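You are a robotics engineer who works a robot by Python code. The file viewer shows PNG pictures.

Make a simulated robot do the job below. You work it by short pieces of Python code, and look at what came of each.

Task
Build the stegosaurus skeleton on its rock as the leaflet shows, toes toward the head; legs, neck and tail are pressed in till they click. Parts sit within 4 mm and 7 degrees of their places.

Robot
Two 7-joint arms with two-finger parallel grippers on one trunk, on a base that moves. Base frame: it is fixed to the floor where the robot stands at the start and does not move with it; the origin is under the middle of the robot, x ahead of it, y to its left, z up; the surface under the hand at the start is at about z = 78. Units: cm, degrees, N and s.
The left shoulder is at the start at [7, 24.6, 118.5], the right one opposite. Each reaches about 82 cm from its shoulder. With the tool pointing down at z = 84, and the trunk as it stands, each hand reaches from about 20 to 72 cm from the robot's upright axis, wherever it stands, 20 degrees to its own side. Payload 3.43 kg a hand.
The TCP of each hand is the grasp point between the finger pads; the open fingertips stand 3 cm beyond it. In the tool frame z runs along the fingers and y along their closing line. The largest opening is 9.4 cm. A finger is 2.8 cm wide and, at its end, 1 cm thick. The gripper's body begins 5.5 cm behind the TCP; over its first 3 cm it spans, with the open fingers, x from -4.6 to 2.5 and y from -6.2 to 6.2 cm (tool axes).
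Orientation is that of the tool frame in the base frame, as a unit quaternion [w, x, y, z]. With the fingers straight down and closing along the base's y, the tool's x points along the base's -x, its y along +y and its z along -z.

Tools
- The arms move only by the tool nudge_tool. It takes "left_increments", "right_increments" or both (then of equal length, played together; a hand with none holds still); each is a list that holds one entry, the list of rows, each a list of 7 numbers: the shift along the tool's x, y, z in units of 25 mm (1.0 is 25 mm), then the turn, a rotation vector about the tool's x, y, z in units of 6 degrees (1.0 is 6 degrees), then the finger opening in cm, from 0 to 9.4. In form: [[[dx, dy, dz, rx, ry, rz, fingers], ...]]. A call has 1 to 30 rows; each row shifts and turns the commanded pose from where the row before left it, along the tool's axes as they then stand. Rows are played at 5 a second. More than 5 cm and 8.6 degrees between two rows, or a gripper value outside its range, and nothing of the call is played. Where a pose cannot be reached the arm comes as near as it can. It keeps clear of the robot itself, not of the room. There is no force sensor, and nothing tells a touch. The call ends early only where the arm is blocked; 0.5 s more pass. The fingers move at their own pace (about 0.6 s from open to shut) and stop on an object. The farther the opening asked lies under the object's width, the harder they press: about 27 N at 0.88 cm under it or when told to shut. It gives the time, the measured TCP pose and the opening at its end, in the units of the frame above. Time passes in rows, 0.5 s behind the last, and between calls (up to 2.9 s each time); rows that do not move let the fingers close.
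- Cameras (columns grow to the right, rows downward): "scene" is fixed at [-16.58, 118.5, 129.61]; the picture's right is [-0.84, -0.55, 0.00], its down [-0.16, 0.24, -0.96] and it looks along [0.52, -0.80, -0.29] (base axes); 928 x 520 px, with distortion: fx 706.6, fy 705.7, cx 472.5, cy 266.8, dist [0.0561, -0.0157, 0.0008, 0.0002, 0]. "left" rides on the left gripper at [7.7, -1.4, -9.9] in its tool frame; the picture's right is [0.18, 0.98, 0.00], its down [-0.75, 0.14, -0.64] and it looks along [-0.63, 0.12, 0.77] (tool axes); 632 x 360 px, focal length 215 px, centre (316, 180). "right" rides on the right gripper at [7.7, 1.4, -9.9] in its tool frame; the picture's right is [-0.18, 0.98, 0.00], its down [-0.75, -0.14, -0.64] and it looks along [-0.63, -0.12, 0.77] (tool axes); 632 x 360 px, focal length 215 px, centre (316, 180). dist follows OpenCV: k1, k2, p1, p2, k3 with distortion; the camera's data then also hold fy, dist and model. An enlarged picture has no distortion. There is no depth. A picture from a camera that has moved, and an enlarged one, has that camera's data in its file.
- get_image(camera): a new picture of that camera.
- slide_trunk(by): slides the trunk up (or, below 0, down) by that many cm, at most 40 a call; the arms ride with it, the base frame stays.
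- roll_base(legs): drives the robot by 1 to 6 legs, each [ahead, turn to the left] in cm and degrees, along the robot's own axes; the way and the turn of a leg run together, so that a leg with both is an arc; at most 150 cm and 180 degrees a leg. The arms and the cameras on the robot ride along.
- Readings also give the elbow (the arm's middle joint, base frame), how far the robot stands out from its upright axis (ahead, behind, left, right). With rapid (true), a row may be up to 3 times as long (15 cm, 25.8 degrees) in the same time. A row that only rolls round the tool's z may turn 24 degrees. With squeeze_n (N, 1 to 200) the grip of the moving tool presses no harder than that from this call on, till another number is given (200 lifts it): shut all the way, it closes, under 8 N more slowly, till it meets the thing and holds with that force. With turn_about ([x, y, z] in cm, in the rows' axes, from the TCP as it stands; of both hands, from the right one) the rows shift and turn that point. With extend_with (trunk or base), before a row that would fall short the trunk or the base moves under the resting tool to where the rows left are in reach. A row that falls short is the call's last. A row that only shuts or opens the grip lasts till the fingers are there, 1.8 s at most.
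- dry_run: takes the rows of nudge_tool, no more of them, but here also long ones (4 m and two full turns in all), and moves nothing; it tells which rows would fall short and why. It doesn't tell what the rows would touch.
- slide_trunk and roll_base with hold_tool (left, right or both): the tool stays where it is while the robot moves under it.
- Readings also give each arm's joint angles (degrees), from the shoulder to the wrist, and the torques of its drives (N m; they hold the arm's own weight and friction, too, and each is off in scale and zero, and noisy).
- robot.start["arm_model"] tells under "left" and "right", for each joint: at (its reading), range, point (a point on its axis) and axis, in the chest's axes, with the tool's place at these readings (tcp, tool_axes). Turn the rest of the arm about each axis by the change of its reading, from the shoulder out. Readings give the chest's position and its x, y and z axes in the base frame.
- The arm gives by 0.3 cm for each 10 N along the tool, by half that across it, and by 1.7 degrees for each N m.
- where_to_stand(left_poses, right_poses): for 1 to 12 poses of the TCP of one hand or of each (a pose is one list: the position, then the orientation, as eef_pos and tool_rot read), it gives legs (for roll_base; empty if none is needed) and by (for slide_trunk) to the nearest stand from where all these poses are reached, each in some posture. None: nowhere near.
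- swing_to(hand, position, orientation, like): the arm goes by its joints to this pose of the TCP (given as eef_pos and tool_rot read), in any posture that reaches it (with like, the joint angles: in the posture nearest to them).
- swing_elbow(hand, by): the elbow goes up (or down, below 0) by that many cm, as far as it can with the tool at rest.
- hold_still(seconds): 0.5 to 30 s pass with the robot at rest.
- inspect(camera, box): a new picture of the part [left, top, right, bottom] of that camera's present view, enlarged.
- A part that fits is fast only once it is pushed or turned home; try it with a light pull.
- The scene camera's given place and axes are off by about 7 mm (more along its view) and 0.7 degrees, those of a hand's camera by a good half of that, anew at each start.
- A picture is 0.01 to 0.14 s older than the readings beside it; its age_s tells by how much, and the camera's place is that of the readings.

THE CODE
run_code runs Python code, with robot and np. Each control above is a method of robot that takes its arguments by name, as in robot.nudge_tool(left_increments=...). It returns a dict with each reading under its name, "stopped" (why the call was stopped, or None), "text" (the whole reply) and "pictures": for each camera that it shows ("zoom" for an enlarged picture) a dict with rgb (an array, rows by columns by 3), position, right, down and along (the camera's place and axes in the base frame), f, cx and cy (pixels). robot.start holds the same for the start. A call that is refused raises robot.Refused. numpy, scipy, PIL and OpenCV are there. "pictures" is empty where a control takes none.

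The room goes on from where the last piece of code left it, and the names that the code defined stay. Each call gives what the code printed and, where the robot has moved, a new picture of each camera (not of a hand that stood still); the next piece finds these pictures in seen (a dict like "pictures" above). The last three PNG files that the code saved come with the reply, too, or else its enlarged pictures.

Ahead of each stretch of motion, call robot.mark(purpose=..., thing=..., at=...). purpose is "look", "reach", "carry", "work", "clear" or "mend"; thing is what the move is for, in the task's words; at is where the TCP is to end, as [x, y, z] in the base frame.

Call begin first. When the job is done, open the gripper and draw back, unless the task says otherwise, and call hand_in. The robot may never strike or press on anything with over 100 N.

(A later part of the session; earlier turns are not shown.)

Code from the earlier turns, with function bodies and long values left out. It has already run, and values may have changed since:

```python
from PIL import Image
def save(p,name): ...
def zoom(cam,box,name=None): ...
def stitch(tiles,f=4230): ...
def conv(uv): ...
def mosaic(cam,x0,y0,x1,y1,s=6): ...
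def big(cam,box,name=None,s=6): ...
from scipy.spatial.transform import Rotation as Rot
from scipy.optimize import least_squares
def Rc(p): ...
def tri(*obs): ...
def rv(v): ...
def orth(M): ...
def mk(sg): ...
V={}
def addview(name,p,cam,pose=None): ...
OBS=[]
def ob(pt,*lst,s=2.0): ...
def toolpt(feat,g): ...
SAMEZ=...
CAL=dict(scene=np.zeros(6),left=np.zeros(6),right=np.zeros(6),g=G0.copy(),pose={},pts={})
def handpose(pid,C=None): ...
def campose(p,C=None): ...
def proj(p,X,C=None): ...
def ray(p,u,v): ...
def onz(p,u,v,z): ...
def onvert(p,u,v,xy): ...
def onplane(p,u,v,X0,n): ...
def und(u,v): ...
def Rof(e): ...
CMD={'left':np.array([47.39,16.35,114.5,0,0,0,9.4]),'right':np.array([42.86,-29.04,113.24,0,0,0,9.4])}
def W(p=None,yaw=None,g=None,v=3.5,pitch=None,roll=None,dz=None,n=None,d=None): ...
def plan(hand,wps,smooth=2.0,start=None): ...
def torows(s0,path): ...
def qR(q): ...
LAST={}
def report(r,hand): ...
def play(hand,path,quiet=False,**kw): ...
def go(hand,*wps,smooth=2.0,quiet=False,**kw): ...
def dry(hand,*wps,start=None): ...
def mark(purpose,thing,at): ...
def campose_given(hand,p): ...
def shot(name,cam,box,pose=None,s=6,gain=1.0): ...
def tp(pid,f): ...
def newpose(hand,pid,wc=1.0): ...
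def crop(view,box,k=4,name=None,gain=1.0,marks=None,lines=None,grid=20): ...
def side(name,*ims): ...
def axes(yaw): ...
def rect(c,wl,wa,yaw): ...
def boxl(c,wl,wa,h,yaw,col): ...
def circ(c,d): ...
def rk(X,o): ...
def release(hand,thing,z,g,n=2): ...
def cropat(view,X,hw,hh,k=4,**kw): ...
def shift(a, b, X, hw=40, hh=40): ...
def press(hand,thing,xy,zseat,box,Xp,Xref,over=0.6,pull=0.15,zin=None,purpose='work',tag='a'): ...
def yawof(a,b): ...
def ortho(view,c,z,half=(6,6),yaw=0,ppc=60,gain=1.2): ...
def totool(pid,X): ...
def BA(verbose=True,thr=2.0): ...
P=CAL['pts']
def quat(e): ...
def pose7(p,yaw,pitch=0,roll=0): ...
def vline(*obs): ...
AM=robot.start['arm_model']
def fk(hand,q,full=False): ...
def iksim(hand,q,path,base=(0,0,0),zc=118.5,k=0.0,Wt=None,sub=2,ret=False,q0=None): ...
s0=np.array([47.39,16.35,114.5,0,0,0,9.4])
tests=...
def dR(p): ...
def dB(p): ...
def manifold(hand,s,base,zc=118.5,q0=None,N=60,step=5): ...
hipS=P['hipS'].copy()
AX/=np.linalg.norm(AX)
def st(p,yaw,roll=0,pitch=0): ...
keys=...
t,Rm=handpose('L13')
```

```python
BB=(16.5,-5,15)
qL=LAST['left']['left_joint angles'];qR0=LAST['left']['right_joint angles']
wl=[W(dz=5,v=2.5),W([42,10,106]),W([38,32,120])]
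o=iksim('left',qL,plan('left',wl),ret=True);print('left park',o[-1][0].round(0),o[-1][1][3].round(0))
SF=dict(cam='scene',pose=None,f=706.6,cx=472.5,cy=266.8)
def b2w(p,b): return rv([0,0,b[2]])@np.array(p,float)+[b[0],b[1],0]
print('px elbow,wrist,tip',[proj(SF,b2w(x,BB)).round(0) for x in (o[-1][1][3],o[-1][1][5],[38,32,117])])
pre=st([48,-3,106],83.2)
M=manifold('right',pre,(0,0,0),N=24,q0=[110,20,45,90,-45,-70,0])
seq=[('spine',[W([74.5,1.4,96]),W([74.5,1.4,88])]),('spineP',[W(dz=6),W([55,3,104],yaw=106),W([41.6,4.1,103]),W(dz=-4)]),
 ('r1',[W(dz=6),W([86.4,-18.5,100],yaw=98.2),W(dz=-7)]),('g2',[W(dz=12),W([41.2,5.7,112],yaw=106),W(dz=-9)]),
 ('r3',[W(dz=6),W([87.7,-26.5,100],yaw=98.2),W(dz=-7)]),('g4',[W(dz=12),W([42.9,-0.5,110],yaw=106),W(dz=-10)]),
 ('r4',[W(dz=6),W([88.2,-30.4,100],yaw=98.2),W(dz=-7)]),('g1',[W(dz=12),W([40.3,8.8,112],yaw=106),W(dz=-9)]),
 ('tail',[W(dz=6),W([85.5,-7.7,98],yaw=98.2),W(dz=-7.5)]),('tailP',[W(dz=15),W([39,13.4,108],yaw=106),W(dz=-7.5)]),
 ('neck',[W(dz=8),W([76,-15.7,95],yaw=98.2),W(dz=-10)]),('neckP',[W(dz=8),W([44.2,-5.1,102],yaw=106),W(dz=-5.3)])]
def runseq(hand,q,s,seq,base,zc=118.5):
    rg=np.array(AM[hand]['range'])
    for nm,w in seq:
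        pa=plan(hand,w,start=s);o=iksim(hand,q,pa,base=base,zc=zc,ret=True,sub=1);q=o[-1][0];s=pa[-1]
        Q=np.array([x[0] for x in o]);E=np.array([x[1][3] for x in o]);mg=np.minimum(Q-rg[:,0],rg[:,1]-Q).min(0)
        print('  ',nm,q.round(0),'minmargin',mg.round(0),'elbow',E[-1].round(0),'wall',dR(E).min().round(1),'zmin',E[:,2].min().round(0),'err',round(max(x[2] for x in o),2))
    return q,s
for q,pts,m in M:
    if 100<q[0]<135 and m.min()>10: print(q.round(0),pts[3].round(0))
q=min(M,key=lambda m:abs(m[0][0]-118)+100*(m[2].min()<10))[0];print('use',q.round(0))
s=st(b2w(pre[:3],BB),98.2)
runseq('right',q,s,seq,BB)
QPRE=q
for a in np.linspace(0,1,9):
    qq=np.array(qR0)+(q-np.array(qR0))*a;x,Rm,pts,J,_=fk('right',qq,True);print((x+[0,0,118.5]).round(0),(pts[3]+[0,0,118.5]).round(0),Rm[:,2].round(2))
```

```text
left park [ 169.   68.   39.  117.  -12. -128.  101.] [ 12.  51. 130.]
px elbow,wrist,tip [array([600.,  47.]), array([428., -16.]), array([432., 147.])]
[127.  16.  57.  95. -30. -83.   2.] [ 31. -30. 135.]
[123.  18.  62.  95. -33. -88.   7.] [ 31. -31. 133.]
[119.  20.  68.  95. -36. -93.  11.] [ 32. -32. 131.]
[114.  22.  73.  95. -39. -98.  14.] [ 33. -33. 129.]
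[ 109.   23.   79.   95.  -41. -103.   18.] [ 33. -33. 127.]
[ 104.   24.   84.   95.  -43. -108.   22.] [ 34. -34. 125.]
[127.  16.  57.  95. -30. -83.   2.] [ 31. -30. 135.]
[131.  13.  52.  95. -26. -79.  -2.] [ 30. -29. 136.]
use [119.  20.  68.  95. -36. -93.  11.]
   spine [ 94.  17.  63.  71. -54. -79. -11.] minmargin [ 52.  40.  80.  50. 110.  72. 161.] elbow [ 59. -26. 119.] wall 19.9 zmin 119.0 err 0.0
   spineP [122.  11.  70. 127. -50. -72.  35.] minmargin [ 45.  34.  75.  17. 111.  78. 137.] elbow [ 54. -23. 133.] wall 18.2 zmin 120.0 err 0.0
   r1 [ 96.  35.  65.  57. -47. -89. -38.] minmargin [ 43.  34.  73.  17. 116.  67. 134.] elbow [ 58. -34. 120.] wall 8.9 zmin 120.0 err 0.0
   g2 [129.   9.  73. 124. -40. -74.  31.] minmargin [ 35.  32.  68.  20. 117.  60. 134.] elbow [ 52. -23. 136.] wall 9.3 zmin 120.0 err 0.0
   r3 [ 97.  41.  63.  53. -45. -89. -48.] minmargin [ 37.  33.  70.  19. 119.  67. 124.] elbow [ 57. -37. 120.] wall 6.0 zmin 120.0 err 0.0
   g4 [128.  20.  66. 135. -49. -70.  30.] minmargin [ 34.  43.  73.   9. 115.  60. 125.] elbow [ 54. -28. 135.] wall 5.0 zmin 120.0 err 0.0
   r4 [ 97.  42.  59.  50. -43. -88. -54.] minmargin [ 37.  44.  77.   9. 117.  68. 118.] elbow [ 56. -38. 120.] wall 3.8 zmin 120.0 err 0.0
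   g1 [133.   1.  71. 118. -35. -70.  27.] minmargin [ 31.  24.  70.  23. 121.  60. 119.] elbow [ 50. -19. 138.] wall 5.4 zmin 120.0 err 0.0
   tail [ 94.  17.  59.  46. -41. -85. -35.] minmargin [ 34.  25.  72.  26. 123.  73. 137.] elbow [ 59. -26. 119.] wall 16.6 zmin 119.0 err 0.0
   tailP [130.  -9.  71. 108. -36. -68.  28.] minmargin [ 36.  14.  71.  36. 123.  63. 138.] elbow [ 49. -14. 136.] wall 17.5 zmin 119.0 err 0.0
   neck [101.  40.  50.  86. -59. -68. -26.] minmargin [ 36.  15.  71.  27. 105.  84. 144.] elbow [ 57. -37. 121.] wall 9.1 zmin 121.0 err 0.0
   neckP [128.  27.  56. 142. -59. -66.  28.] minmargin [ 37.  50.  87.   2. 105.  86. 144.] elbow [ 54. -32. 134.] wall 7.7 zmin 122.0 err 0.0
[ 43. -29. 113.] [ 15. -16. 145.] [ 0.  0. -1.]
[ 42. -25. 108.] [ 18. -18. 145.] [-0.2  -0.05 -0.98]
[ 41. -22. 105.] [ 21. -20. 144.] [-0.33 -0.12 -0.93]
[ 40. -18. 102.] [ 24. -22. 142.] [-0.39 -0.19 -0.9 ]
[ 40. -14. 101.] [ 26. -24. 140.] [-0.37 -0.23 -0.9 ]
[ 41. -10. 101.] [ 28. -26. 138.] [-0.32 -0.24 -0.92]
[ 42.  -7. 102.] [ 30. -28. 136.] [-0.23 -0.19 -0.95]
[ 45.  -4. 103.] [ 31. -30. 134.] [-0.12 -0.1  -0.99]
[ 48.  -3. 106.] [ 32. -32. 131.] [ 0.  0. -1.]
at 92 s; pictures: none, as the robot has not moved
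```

```python
VIA=[66,0]
def mkseq(via):
    v=lambda z:[via[0],via[1],z]
    return [('spine',[W([74.5,1.4,96]),W([74.5,1.4,88])]),('spineP',[W(dz=6),W([55,3,104],yaw=106),W([41.6,4.1,103]),W(dz=-4)]),
 ('r1',[W(dz=6),W(v(103)),W([86.4,-18.5,100],yaw=98.2),W(dz=-7)]),('g2',[W(dz=11),W(v(110)),W([41.2,5.7,111],yaw=106),W(dz=-9)]),
 ('r3',[W(dz=6),W(v(103)),W([87.7,-26.5,100],yaw=98.2),W(dz=-7)]),('g4',[W(dz=11),W(v(108)),W([42.9,-0.5,109],yaw=106),W(dz=-10)]),
 ('r4',[W(dz=6),W(v(103)),W([88.2,-30.4,100],yaw=98.2),W(dz=-7)]),('g1',[W(dz=11),W(v(110)),W([40.3,8.8,111],yaw=106),W(dz=-9)]),
 ('tail',[W(dz=6),W([85.5,-7.7,98],yaw=98.2),W(dz=-7.5)]),('tailP',[W(dz=15),W([39,13.4,108],yaw=106),W(dz=-7.5)]),
 ('neck',[W(dz=8),W(v(100)),W([76,-15.7,95],yaw=98.2),W(dz=-10)]),('neckP',[W(dz=8),W([60,-3,100]),W([44.2,-5.1,102],yaw=106),W(dz=-5.3)])]
pre=st([48,-3,109],83.2)
M=manifold('right',pre,(0,0,0),N=40,q0=[110,20,45,90,-45,-70,0],step=3)
for j1 in (137,146):
    q=min(M,key=lambda m:abs(m[0][0]-j1)+100*(m[2].min()<5))[0];print('use',q.round(0))
    runseq('right',q,st(b2w(pre[:3],BB),98.2),mkseq([68,0]),BB)
```

```text
use [137.  11.  50.  93. -18. -81.  -6.]
   spine [107.   8.  40.  71. -35. -65. -22.] minmargin [ 34.  31.  98.  51. 129.  84. 150.] elbow [ 58. -22. 125.] wall 24.0 zmin 125.0 err 0.0
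   spineP [146.  -1.  58. 127. -32. -48.  11.] minmargin [ 22.  22.  87.  17. 130.  95. 150.] elbow [ 46. -19. 142.] wall 23.2 zmin 125.0 err 0.0
   r1 [106.  28.  41.  57. -30. -78. -47.] minmargin [ 21.  23.  86.  17. 134.  79. 125.] elbow [ 58. -32. 124.] wall 15.1 zmin 124.0 err 0.0
   g2 [149.  -1.  61. 124. -23. -53.   9.] minmargin [ 16.  22.  81.  20. 134.  73. 126.] elbow [ 44. -20. 143.] wall 15.2 zmin 124.0 err 0.0
   r3 [106.  34.  38.  53. -29. -79. -56.] minmargin [ 18.  23.  83.  20. 133.  78. 116.] elbow [ 57. -35. 123.] wall 12.1 zmin 123.0 err 0.0
   g4 [150.   5.  53. 135. -33. -45.   7.] minmargin [ 13.  28.  88.   9. 131.  73. 117.] elbow [ 45. -23. 143.] wall 12.1 zmin 124.0 err 0.0
   r4 [106.  37.  37.  50. -27. -80. -61.] minmargin [ 17.  29.  91.   9. 132.  77. 111.] elbow [ 57. -36. 123.] wall 10.9 zmin 123.0 err 0.0
   g1 [151.  -8.  62. 118. -18. -53.   7.] minmargin [ 15.  15.  81.  26. 137.  72. 112.] elbow [ 43. -17. 143.] wall 10.9 zmin 123.0 err 0.0
   tail [100.  12.  39.  46. -23. -77. -42.] minmargin [ 17.  16.  83.  26. 138.  82. 130.] elbow [ 58. -24. 121.] wall 21.0 zmin 121.0 err 0.0
   tailP [148. -17.  63. 108. -16. -54.   8.] minmargin [ 19.   6.  80.  36. 141.  72. 130.] elbow [ 42. -13. 141.] wall 21.2 zmin 122.0 err 0.0
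   neck [113.  28.  28.  86. -42. -53. -37.] minmargin [ 19.   7.  80.  35. 122.  97. 135.] elbow [ 57. -32. 126.] wall 14.1 zmin 126.0 err 0.0
   neckP [152.   7.  44. 142. -41. -37.   3.] minmargin [ 15.  30. 100.   2. 122. 103. 135.] elbow [ 45. -25. 143.] wall 14.2 zmin 127.0 err 0.0
use [145.   3.  39.  93.  -6. -74. -17.]
   spine [112.   0.  28.  71. -20. -58. -32.] minmargin [ 26.  23. 108.  51. 144.  91. 140.] elbow [ 56. -18. 127.] wall 27.5 zmin 127.0 err 0.0
   spineP [157.  -9.  54. 127. -13. -40.  -7.] minmargin [ 11.  14.  92.  17. 145. 102. 140.] elbow [ 40. -17. 144.] wall 27.4 zmin 128.0 err 0.0
   r1 [111.  22.  26.  57. -17. -73. -54.] minmargin [  9.  16.  91.  17. 146.  85. 118.] elbow [ 58. -29. 126.] wall 17.8 zmin 126.0 err 0.0
   g2 [161.  -8.  57. 124.  -6. -47.  -8.] minmargin [  4.  15.  88.  20. 147.  80. 119.] elbow [ 38. -18. 145.] wall 17.7 zmin 126.0 err 0.0
   r3 [110.  28.  24.  53. -16. -74. -63.] minmargin [  6.  16.  89.  20. 146.  84. 109.] elbow [ 57. -33. 125.] wall 14.6 zmin 125.0 err 0.0
   g4 [161.  -4.  49. 135. -13. -37. -14.] minmargin [  1.  19.  95.   9. 149.  79. 110.] elbow [ 39. -20. 145.] wall 14.5 zmin 126.0 err 0.0
   r4 [110.  31.  22.  50. -14. -76. -67.] minmargin [  5.  20.  96.   9. 147.  83. 105.] elbow [ 57. -34. 124.] wall 13.3 zmin 124.0 err 0.0
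   g1 [162. -14.  58. 118.  -0. -48. -10.] minmargin [  4.   9.  86.  26. 150.  77. 105.] elbow [ 37. -15. 144.] wall 13.3 zmin 125.0 err 0.0
   tail [104.   6.  24.  46.  -8. -73. -49.] minmargin [  6.  10.  87.  26. 153.  86. 123.] elbow [ 58. -22. 123.] wall 24.7 zmin 123.0 err 0.0
   tailP [159. -23.  60. 108.   2. -50.  -8.] minmargin [  7.   0.  85.  36. 156.  77. 124.] elbow [ 36. -11. 142.] wall 24.6 zmin 123.0 err 0.0
   neck [118.  17.  15.  86. -24. -44. -51.] minmargin [  7.   2.  85.  35. 140. 102. 121.] elbow [ 57. -28. 129.] wall 19.1 zmin 129.0 err 0.0
   neckP [162.  -4.  41. 142. -16. -28. -23.] minmargin [  3.  19. 105.   2. 141. 113. 122.] elbow [ 39. -20. 145.] wall 19.3 zmin 129.0 err 0.0
at 92 s; pictures: none, as the robot has not moved
```

```python
wl=[W(dz=5,v=2.5),W([46,10,106]),W([46,32,117],yaw=0)]
o=iksim('left',qL,plan('left',wl),ret=True);print('left park',o[-1][0].round(0),o[-1][1][3].round(0))
mark('clear','shoulder girdle',[46,32,117])
go('left',*wl)
QPRE=min(M,key=lambda m:abs(m[0][0]-138)+100*(m[2].min()<5))[0]
for a in np.linspace(0,1,6):
    qq=np.array(qR0)+(QPRE-np.array(qR0))*a;x,Rm,pts,J,_=fk('right',qq,True);print((x+[0,0,118.5]).round(0),(pts[3]+[0,0,118.5]).round(0))
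mark('reach','spine',[74.5,1.4,88])
r=robot.swing_to(hand='right',position=[48,-3,109],orientation=quat([83.2,0,0]),like=[float(x) for x in QPRE])
CMD['right']=np.array([48,-3,109,83.2,0,0,9.4]);LAST['any']=LAST['right']=r
report(r,'right');print(r['text'])
```

```text
left park [ 148.   60.   49.  104.  -23. -118.   74.] [ 17.  49. 131.]
left t=95.7 cmd [ 46.  32. 117.   0.   0.   0.   4.] read-cmd [-0.08 -0.12 -0.01] rot [-0.229  0.229  0.115] grip 4.04
   q [148.9, 60.1, 47.7, 103.8, -22.6, -117.4, 74.1] tq [12.53, -4.75, 3.89, -4.79, -0.07, 0.11, -0.19] elbow [17.23, 48.31, 131.23] chest [-0.02, 0.02, 118.56] stopped None
[ 43. -29. 113.] [ 15. -16. 145.]
[ 43. -24. 109.] [ 18. -18. 145.]
[ 43. -19. 106.] [ 21. -21. 144.]
[ 44. -13. 105.] [ 24. -23. 142.]
[ 46.  -8. 106.] [ 26. -25. 140.]
[ 48.  -3. 109.] [ 28. -28. 138.]
right t=98.0 cmd [ 48.   -3.  109.   83.2   0.    0.    9.4] read-cmd [-0.1   0.03 -0.03] rot [0.095 0.238 0.153] grip 9.38
   q [137.9, 10.3, 48.7, 93.1, -16.8, -80.0, -6.6] tq [13.2, 3.32, 5.46, -5.52, -0.02, 0.1, -0.14] elbow [27.9, -27.75, 138.64] chest [-0.03, 0.02, 118.61] stopped None
time_s: 98.0
left_eef_pos: [45.95, 32.01, 116.91]
left_tool_rot: [-0.002, -0.001, 1.0, -0.001]
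left_grip_width: 4.04
left_joint angles: [147.2, 60.7, 49.6, 103.7, -23.0, -118.5, 75.1]
left_joint torques: [11.81, -4.55, 3.99, -4.43, -0.14, 0.17, -0.19]
left_elbow: [17.35, 48.75, 131.38]
right_eef_pos: [47.9, -2.97, 108.97]
right_tool_rot: [-0.001, -0.665, 0.747, 0.002]
right_grip_width: 9.38
right_joint angles: [137.9, 10.3, 48.7, 93.1, -16.8, -80.0, -6.6]
right_joint torques: [13.2, 3.32, 5.46, -5.52, -0.02, 0.1, -0.14]
right_elbow: [27.9, -27.75, 138.64]
trunk travel left (down, up): [-76.5, 7.5]
robot x, y, heading: [-0.05, -0.12, 0.1]
stands out: [54.3, 27.2, 56.5, 34.7]
chest position: [-0.03, 0.02, 118.61]
chest axes: [[1.0, -0.0001, -0.0001], [0.0001, 1.0, -0.0002], [0.0001, 0.0002, 1.0]]
at 98 s; pictures: scene, right, left
```

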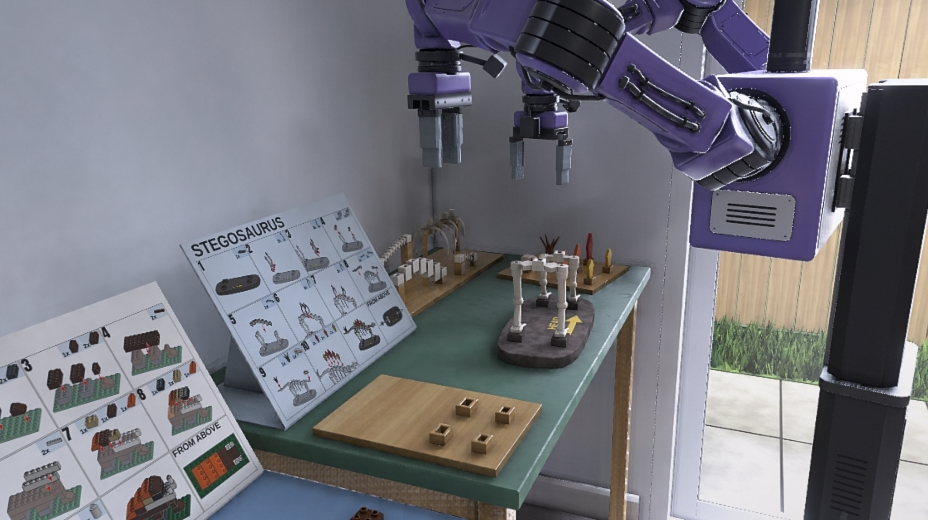

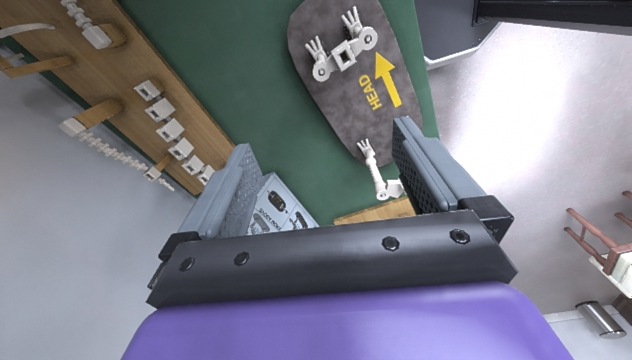

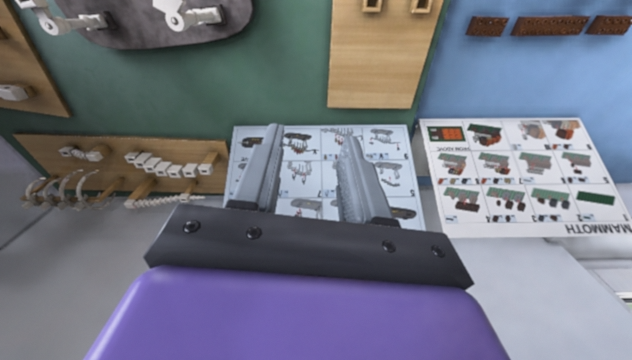

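```python
newpose('right','R1');newpose('left','L16')
shot('R1a','right',[0,0,240,200],'R1',s=5,gain=1.2)
shot('R1b','right',[280,0,420,210],'R1',s=5,gain=1.0)
shot('L16a','left',[0,110,240,220],'L16',s=6,gain=1.3)
shot('S22a','scene',[440,110,594,290],gain=1.2)
Image.open('R1a.png').save('a.png');side('b',V['R1b']['rgb'],V['S22a']['rgb']);Image.open('L16a.png').save('c.png')
```

```text
R1 cam-cmd [ 0.005 -0.152 -0.012] read-cmd [-0.1   0.03 -0.03] rot [-0.001  0.242  0.13 ]
L16 cam-cmd [-0.155 -0.126 -0.017] read-cmd [-0.05  0.01 -0.09] rot [-0.12   0.243  0.079]
R1a (1010, 1210, 3)
R1b (1060, 710, 3)
L16a (670, 1450, 3)
S22a (1085, 939, 3)
at 98 s; pictures: a.png, b.png, c.png
```

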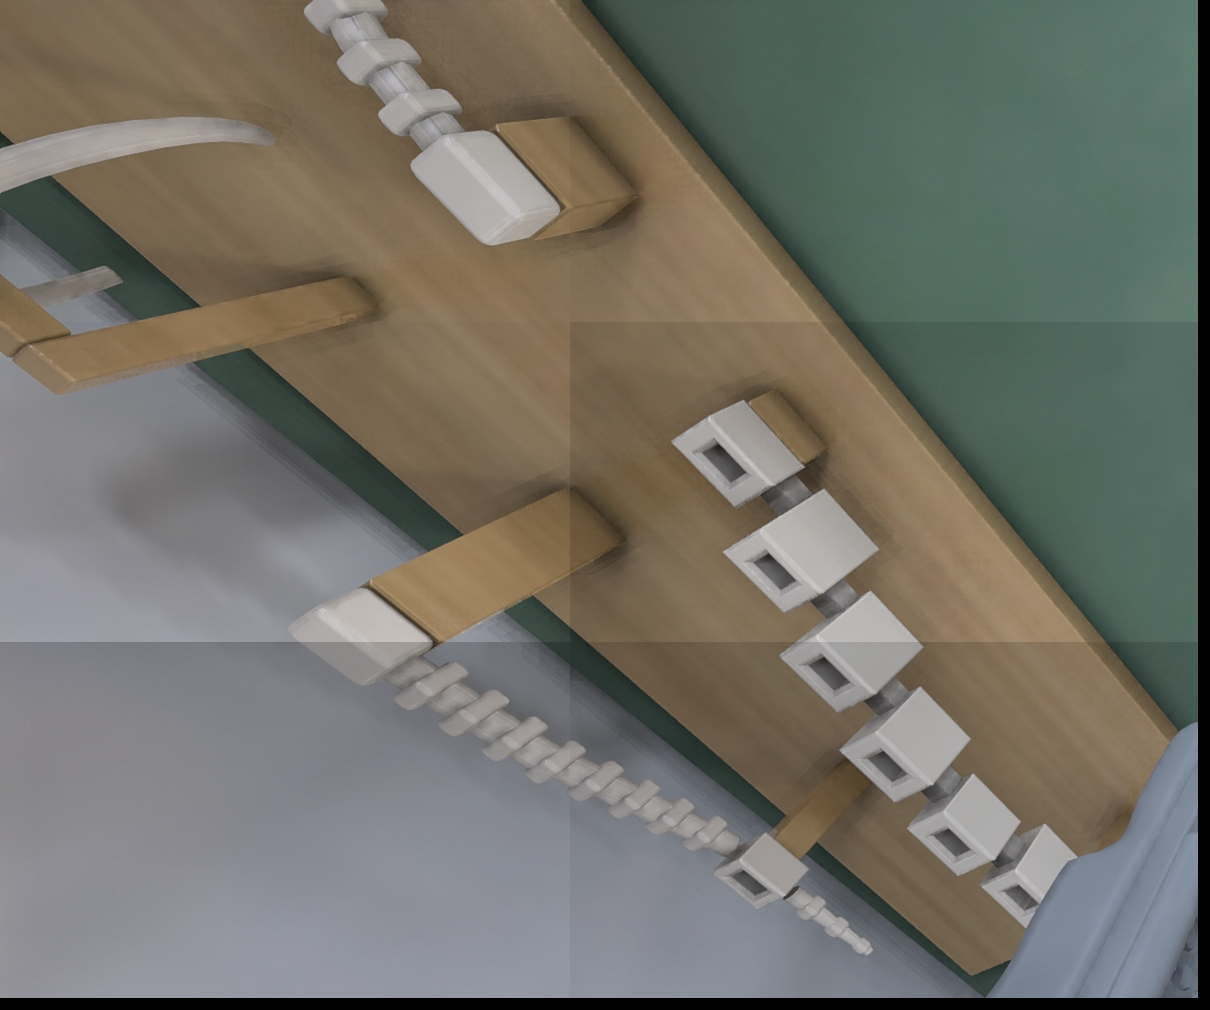

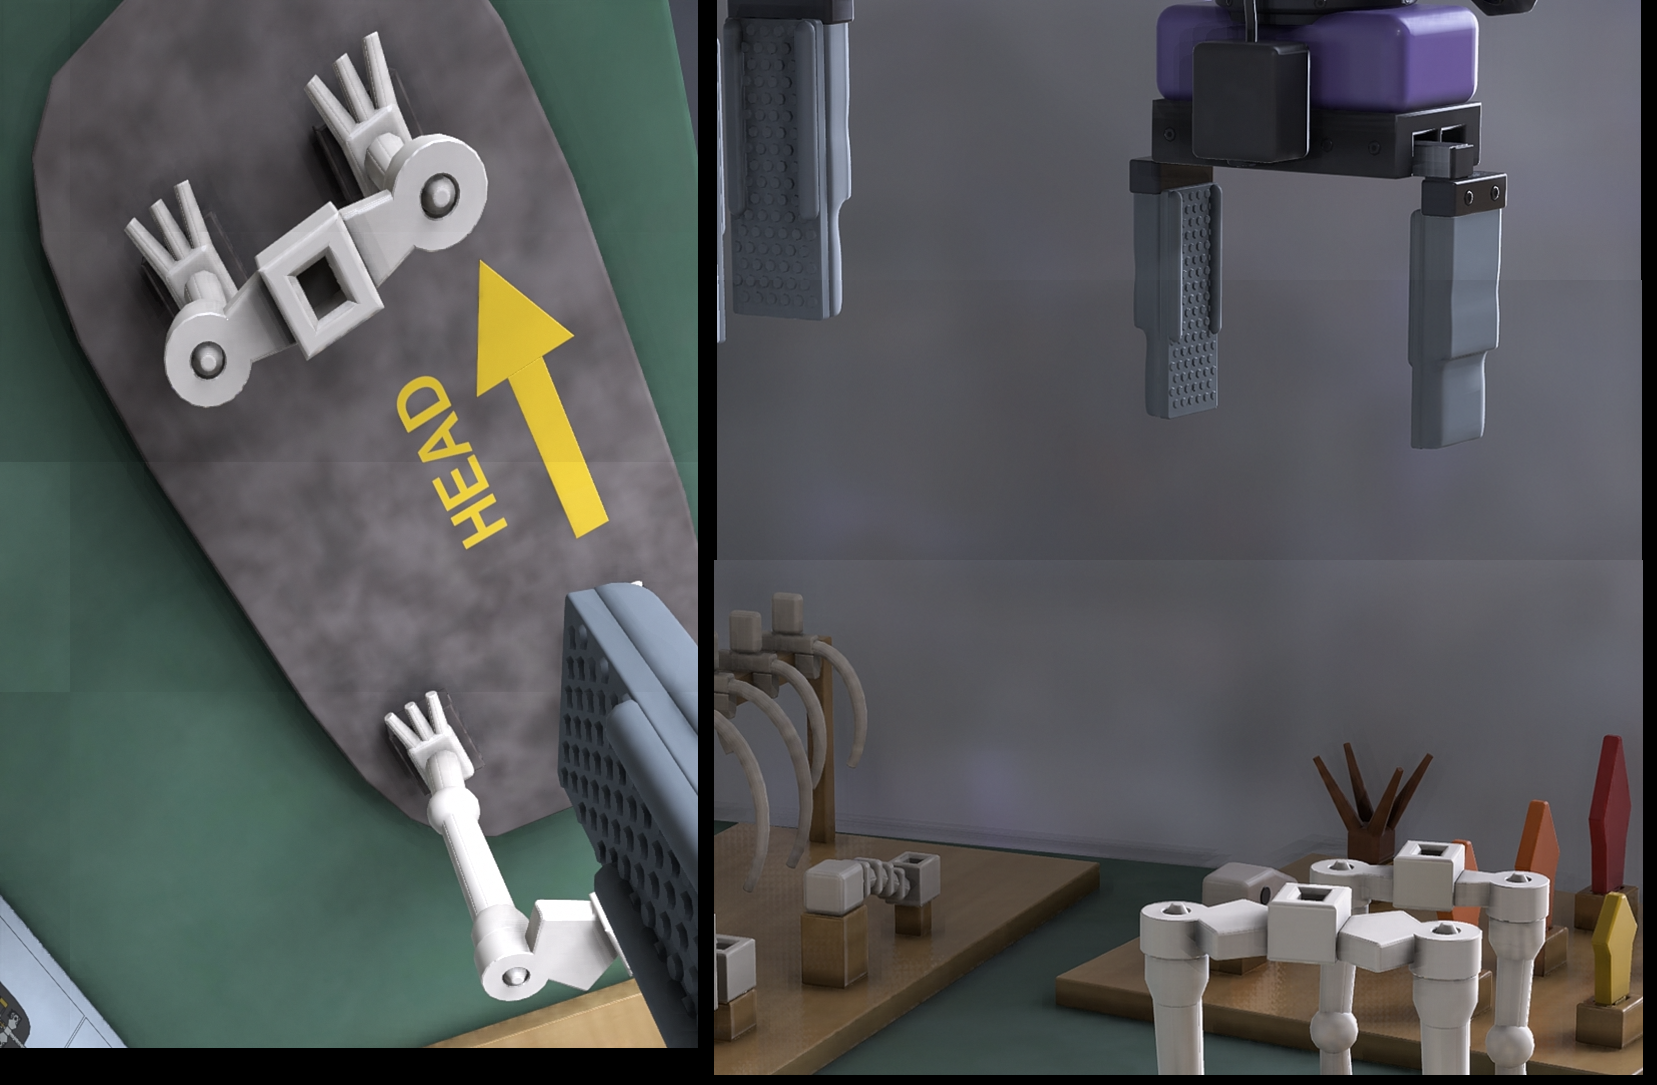

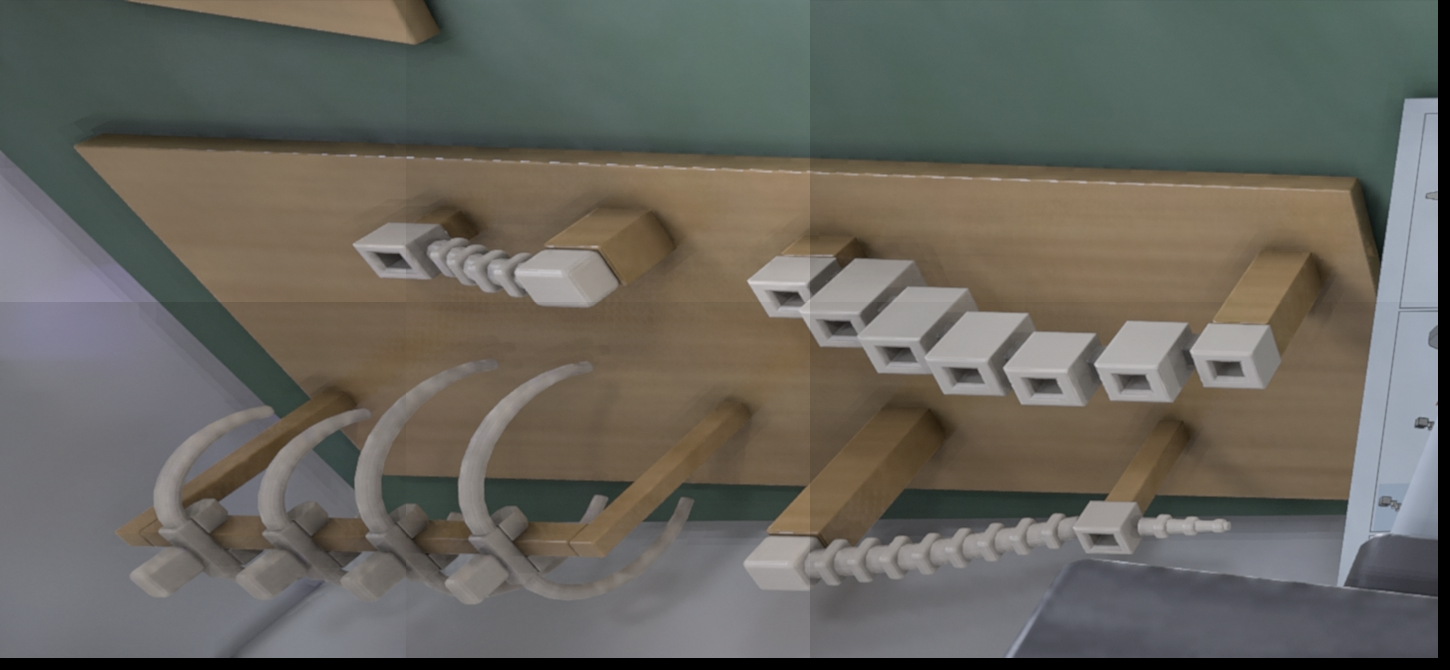

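```python
for n,uv in dict(spF=(722,461),sp5=(774,570),sp4=(827,674),sp3=(886,766),sp2=(951,845),tailS=(746,884),tailR=(336,648),neckR=(464,197)).items(): ob(n,('R1a',*uv),s=3 if n[-1]=='R' else 2)
for n,uv in dict(spF=(786,298),sp5=(836,327),sp4=(896,355),sp3=(967,375),sp2=(1045,385),sp1=(1134,382),spH=(1229,369),tailS=(1104,539),neckS=(390,260),T3a=(75,147),T3b=(1354,191),T2a=(415,44)).items(): ob(n,('L16a',*uv))
for n,uv in dict(r1=(463,590),r2=(358,588),r3=(253,586),r4=(148,584),tailR=(778,577),neckR=(559,292)).items(): ob(n,('L16a',*uv),s=3)
for n,uv in dict(pFF=(208,362),pFN=(441,196),pHF=(515,975),shS=(320,287)).items(): ob(n,('R1b',*uv))
ob('shS',('S22a',1430-714,848));ob('hipS',('S22a',1311-714,893))
for f,uv in zip(['f-f','f-n','f+f'],[(1168-714,417),(1217-714,409),(1412-714,446)]): ob('T:R1:'+f,('S22a',*uv))
OBS[:]=[o for o in OBS if not (o[0]=='S_far' and o[1] in ('sp3','sp4','sp5','spF')) and not (o[0]=='L0b' and o[1]=='T3b')]
SAMEZ.append(['r1','r2','r3','r4'])
CAL['pts'].pop('shS',None)
BA();P=CAL['pts']
for n in ['spH','sp1','sp2','sp3','sp4','sp5','spF','r1','r2','r3','r4','tailR','tailS','neckR','neckS','hipS','shS']: print(n,P[n],CAL['sd']['pts'][n])
print(yawof(P['spF'],P['spH']),yawof(P['r4'],P['r1']),yawof(P['neckS'],P['neckR']),yawof(P['tailR'],P['tailS']),yawof(P['T3a'],P['T3b']),yawof(P['shS'],P['hipS']))
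def endof(legs,b=(0,0,0)):
    x,y,h=b
    for d,t in legs:
        for i in range(50): h+=t/100;x+=d/50*np.cos(np.radians(h));y+=d/50*np.sin(np.radians(h));h+=t/100
    return np.array([x,y,h])
sol=least_squares(lambda z:endof([[1.5,z[0]],[z[1],0],[3,15-z[0]]])[:2]-[16.5,-5],[-20,12]).x
legs=[[1.5,float(sol[0])],[float(sol[1]),0],[3,float(15-sol[0])]];print(legs)
b=endof(legs[:2]);print('worst elbow',dR(b2w([27.9,-27.75,138],b)),'shoulder',dR(b2w([7,-34.7,118],b)),'cam',dR(b2w([47,-13.5,119],b)))
```

```text
rms 0.46470020886212277
scene [ 0.039 -0.006  0.029 -0.012 -0.328  0.597] [0.105 0.125 0.129 0.041 0.049 0.045]
left [ 0.363  0.021 -0.439 -0.038  0.556  0.41 ] [0.027 0.013 0.096 0.07  0.054 0.054]
right [ 0.112 -0.309  0.104  0.251  0.052 -0.09 ] [0.03  0.016 0.096 0.095 0.083 0.074]
g [ 3.938  2.159  2.432 -6.378  1.369  3.018  0.099] [0.013 0.009 0.021 0.095 0.016 0.093 0.015]
  out ('L0f', 'tailS', 452, 430, 2.0) [-0.536  7.315]
spH [73.165 11.03  86.554] [0.085 0.066 0.119]
sp1 [73.659  7.818 87.571] [0.085 0.067 0.119]
sp2 [74.133  4.631 87.914] [0.074 0.048 0.109]
sp3 [74.552  1.47  87.467] [0.105 0.052 0.122]
sp4 [74.947 -1.704 86.306] [0.104 0.054 0.123]
sp5 [75.304 -4.864 84.745] [0.105 0.059 0.127]
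spF [75.827 -8.004 82.805] [0.109 0.066 0.134]
r1 [ 86.422 -18.457  91.036] [0.173 0.129 0.118]
r2 [ 87.06  -22.465  91.041] [0.153 0.118 0.118]
r3 [ 87.611 -26.444  91.035] [0.158 0.126 0.118]
r4 [ 88.18  -30.402  91.038] [0.162 0.135 0.118]
tailR [85.45  -7.612 89.364] [0.142 0.079 0.132]
tailS [83.769  4.495 86.753] [0.146 0.071 0.159]
neckR [ 76.179 -15.835  83.815] [0.12  0.087 0.15 ]
neckS [ 76.951 -23.26   82.407] [0.106 0.091 0.122]
hipS [39.007 13.382 95.536] [0.04  0.04  0.104]
shS [44.298 -5.106 91.686] [0.042 0.04  0.111]
(np.float64(97.96191420097281), np.float64(19.21999431158197)) (np.float64(98.37074583107635), np.float64(12.073130983772984)) (np.float64(95.93590209486372), np.float64(7.4648975888365685)) (np.float64(97.90338003270524), np.float64(12.223404862392659)) (np.float64(97.98970433228034), np.float64(50.95130720768091)) (np.float64(105.9695675694207), np.float64(19.22986534072119))
[[1.5, -20.76705739924848], [12.924528050421712, 0], [3, 35.76705739924848]]
worst elbow 11.974837515944216 shoulder 16.76741821574463 cam 14.366536776255769
at 98 s; pictures: none, as the robot has not moved
```

```python
BASE=np.array([0.,0.,0.])
def rolled(r):
    global BASE
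    cx=np.array(r['chest axes'])[0];h=np.degrees(np.arctan2(cx[1],cx[0]))
    b=np.array(r['robot x, y, heading']);cp=r['chest position'];print('base',b,'chest',cp,h,r['stopped'])
    nb=np.array([(b[0]+cp[0])/2,(b[1]+cp[1])/2,h])
    for hand in CMD:
        loc=rv([0,0,-BASE[2]])@(CMD[hand][:3]-[BASE[0],BASE[1],0]);CMD[hand][:3]=b2w(loc,nb);CMD[hand][3]+=nb[2]-BASE[2]
        LAST[hand]=r;report(r,hand)
    BASE=nb;LAST['any']=r
mark('reach','spine',[74.5,1.4,88])
r=robot.roll_base(legs=legs);rolled(r);print(r['text'])
```

```text
base [16.62 -5.29 15.2 ] chest [16.44, -4.99, 118.64] 15.041036953010279 None
left t=102.4 cmd [ 52.65   37.701 117.     15.041   0.      0.      4.   ] read-cmd [-0.21  -0.081 -0.04 ] rot [-0.015  0.114  0.133] grip 4.04
   q [147.5, 60.8, 49.5, 104.1, -23.3, -118.2, 75.1] tq [11.58, -4.89, 4.04, -4.75, -0.31, 0.25, -0.2] elbow [20.59, 46.33, 131.23] chest [16.44, -4.99, 118.64] stopped None
right t=102.4 cmd [ 63.664   4.419 109.     98.241   0.      0.      9.4  ] read-cmd [-0.014 -0.089 -0.07 ] rot [-0.012  0.162  0.034] grip 9.38
   q [137.4, 10.8, 49.3, 93.2, -17.5, -80.4, -6.0] tq [13.75, 3.25, 5.61, -5.12, 0.03, -0.04, -0.07] elbow [50.58, -24.72, 138.48] chest [16.44, -4.99, 118.64] stopped None
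time_s: 102.4
left_eef_pos: [52.44, 37.62, 116.96]
left_tool_rot: [-0.001, -0.132, 0.991, 0.0]
left_grip_width: 4.04
left_joint angles: [147.5, 60.8, 49.5, 104.1, -23.3, -118.2, 75.1]
left_joint torques: [11.58, -4.89, 4.04, -4.75, -0.31, 0.25, -0.2]
left_elbow: [20.59, 46.33, 131.23]
right_eef_pos: [63.65, 4.33, 108.93]
right_tool_rot: [0.001, 0.756, -0.654, -0.001]
right_grip_width: 9.38
right_joint angles: [137.4, 10.8, 49.3, 93.2, -17.5, -80.4, -6.0]
right_joint torques: [13.75, 3.25, 5.61, -5.12, 0.03, -0.04, -0.07]
right_elbow: [50.58, -24.72, 138.48]
trunk travel left (down, up): [-76.6, 7.4]
robot x, y, heading: [16.62, -5.29, 15.2]
stands out: [54.4, 27.2, 56.5, 35.0]
chest position: [16.44, -4.99, 118.64]
chest axes: [[0.9657, 0.2595, -0.0001], [-0.2595, 0.9657, 0.0], [0.0001, 0.0, 1.0]]
at 102 s; pictures: scene, right, left
```

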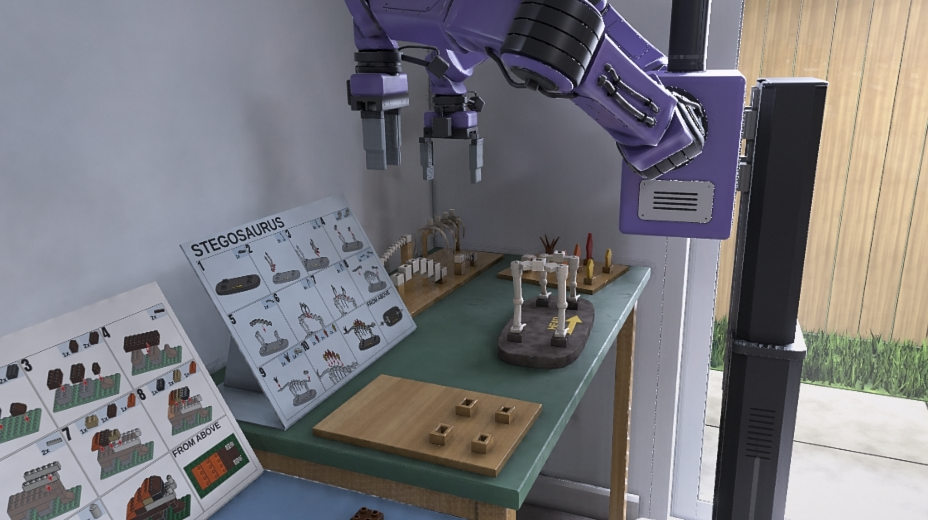

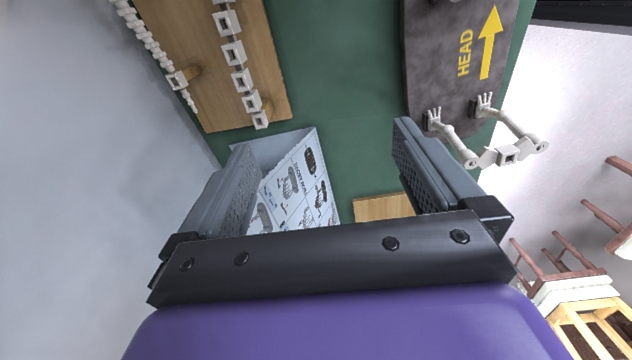

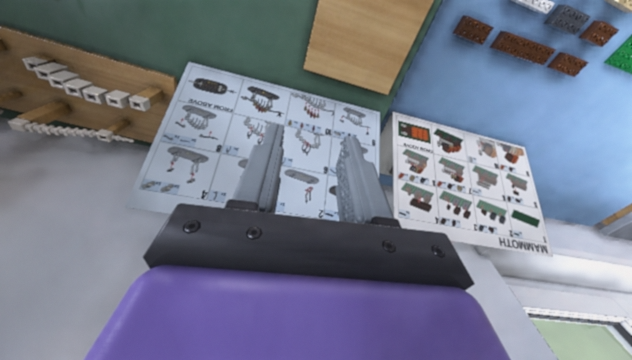

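```python
def adj(d):
    for h in CMD: CMD[h][:3]+=np.array(d)
adj([-0.07,-0.06,0]);BASE[:2]+=[-0.07,-0.06]
newpose('right','R2',wc=0.5)
shot('R2a','right',[110,0,300,140],'R2',s=6,gain=1.0)
shot('R2b','right',[440,100,560,185],'R2',s=6,gain=1.0)
side('a',V['R2a']['rgb'],V['R2b']['rgb'])
def chk(hand,*wps):
    runseq(hand,LAST['any'][hand+'_joint angles'],CMD[hand].copy(),[('path',list(wps))],tuple(BASE),LAST['any']['chest position'][2])
wps=[W([74.5,1.47,96],yaw=98.0,g=4.0),W([74.5,1.47,93],v=1.5)]
chk('right',*wps);go('right',*wps)
newpose('right','R3',wc=0.5)
shot('R3a','right',[150,0,400,215],'R3',s=5,gain=1.2)
shot('S23a','scene',[360,170,514,300],gain=1.4)
Image.open('a.png').save('a2.png');Image.open('R3a.png').save('b2.png');Image.open('S23a.png').save('c2.png')
```

```text
R2 cam-cmd [ 0.004 -0.043 -0.103] read-cmd [ 0.056 -0.029 -0.07 ] rot [-0.049  0.181  0.053]
R2a (850, 1150, 3)
R2b (520, 730, 3)
   path [112.   9.  41.  73. -31. -69. -21.] minmargin [ 34.  32.  98.  51. 133.  85. 151.] elbow [ 57. -22. 128.] wall 23.9 zmin 128.0 err 0.0
right t=104.5 cmd [74.5   1.47 93.   98.    0.    0.    4.  ] read-cmd [-0.07  0.12  0.  ] rot [-0.034  0.485  0.275] grip 4.03
   q [113.0, 8.6, 40.9, 73.4, -29.8, -69.3, -21.8] tq [16.47, 0.88, 5.38, -4.25, -0.05, 0.06, -0.07] elbow [56.78, -21.89, 127.71] chest [16.48, -4.99, 118.38] stopped None
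R3 cam-cmd [ 0.056 -0.06   0.009] read-cmd [-0.07  0.12  0.  ] rot [-0.049  0.444  0.243]
R3a (1085, 1260, 3)
S23a (786, 938, 3)
at 105 s; pictures: scene, right, a2.png, b2.png, c2.png
```

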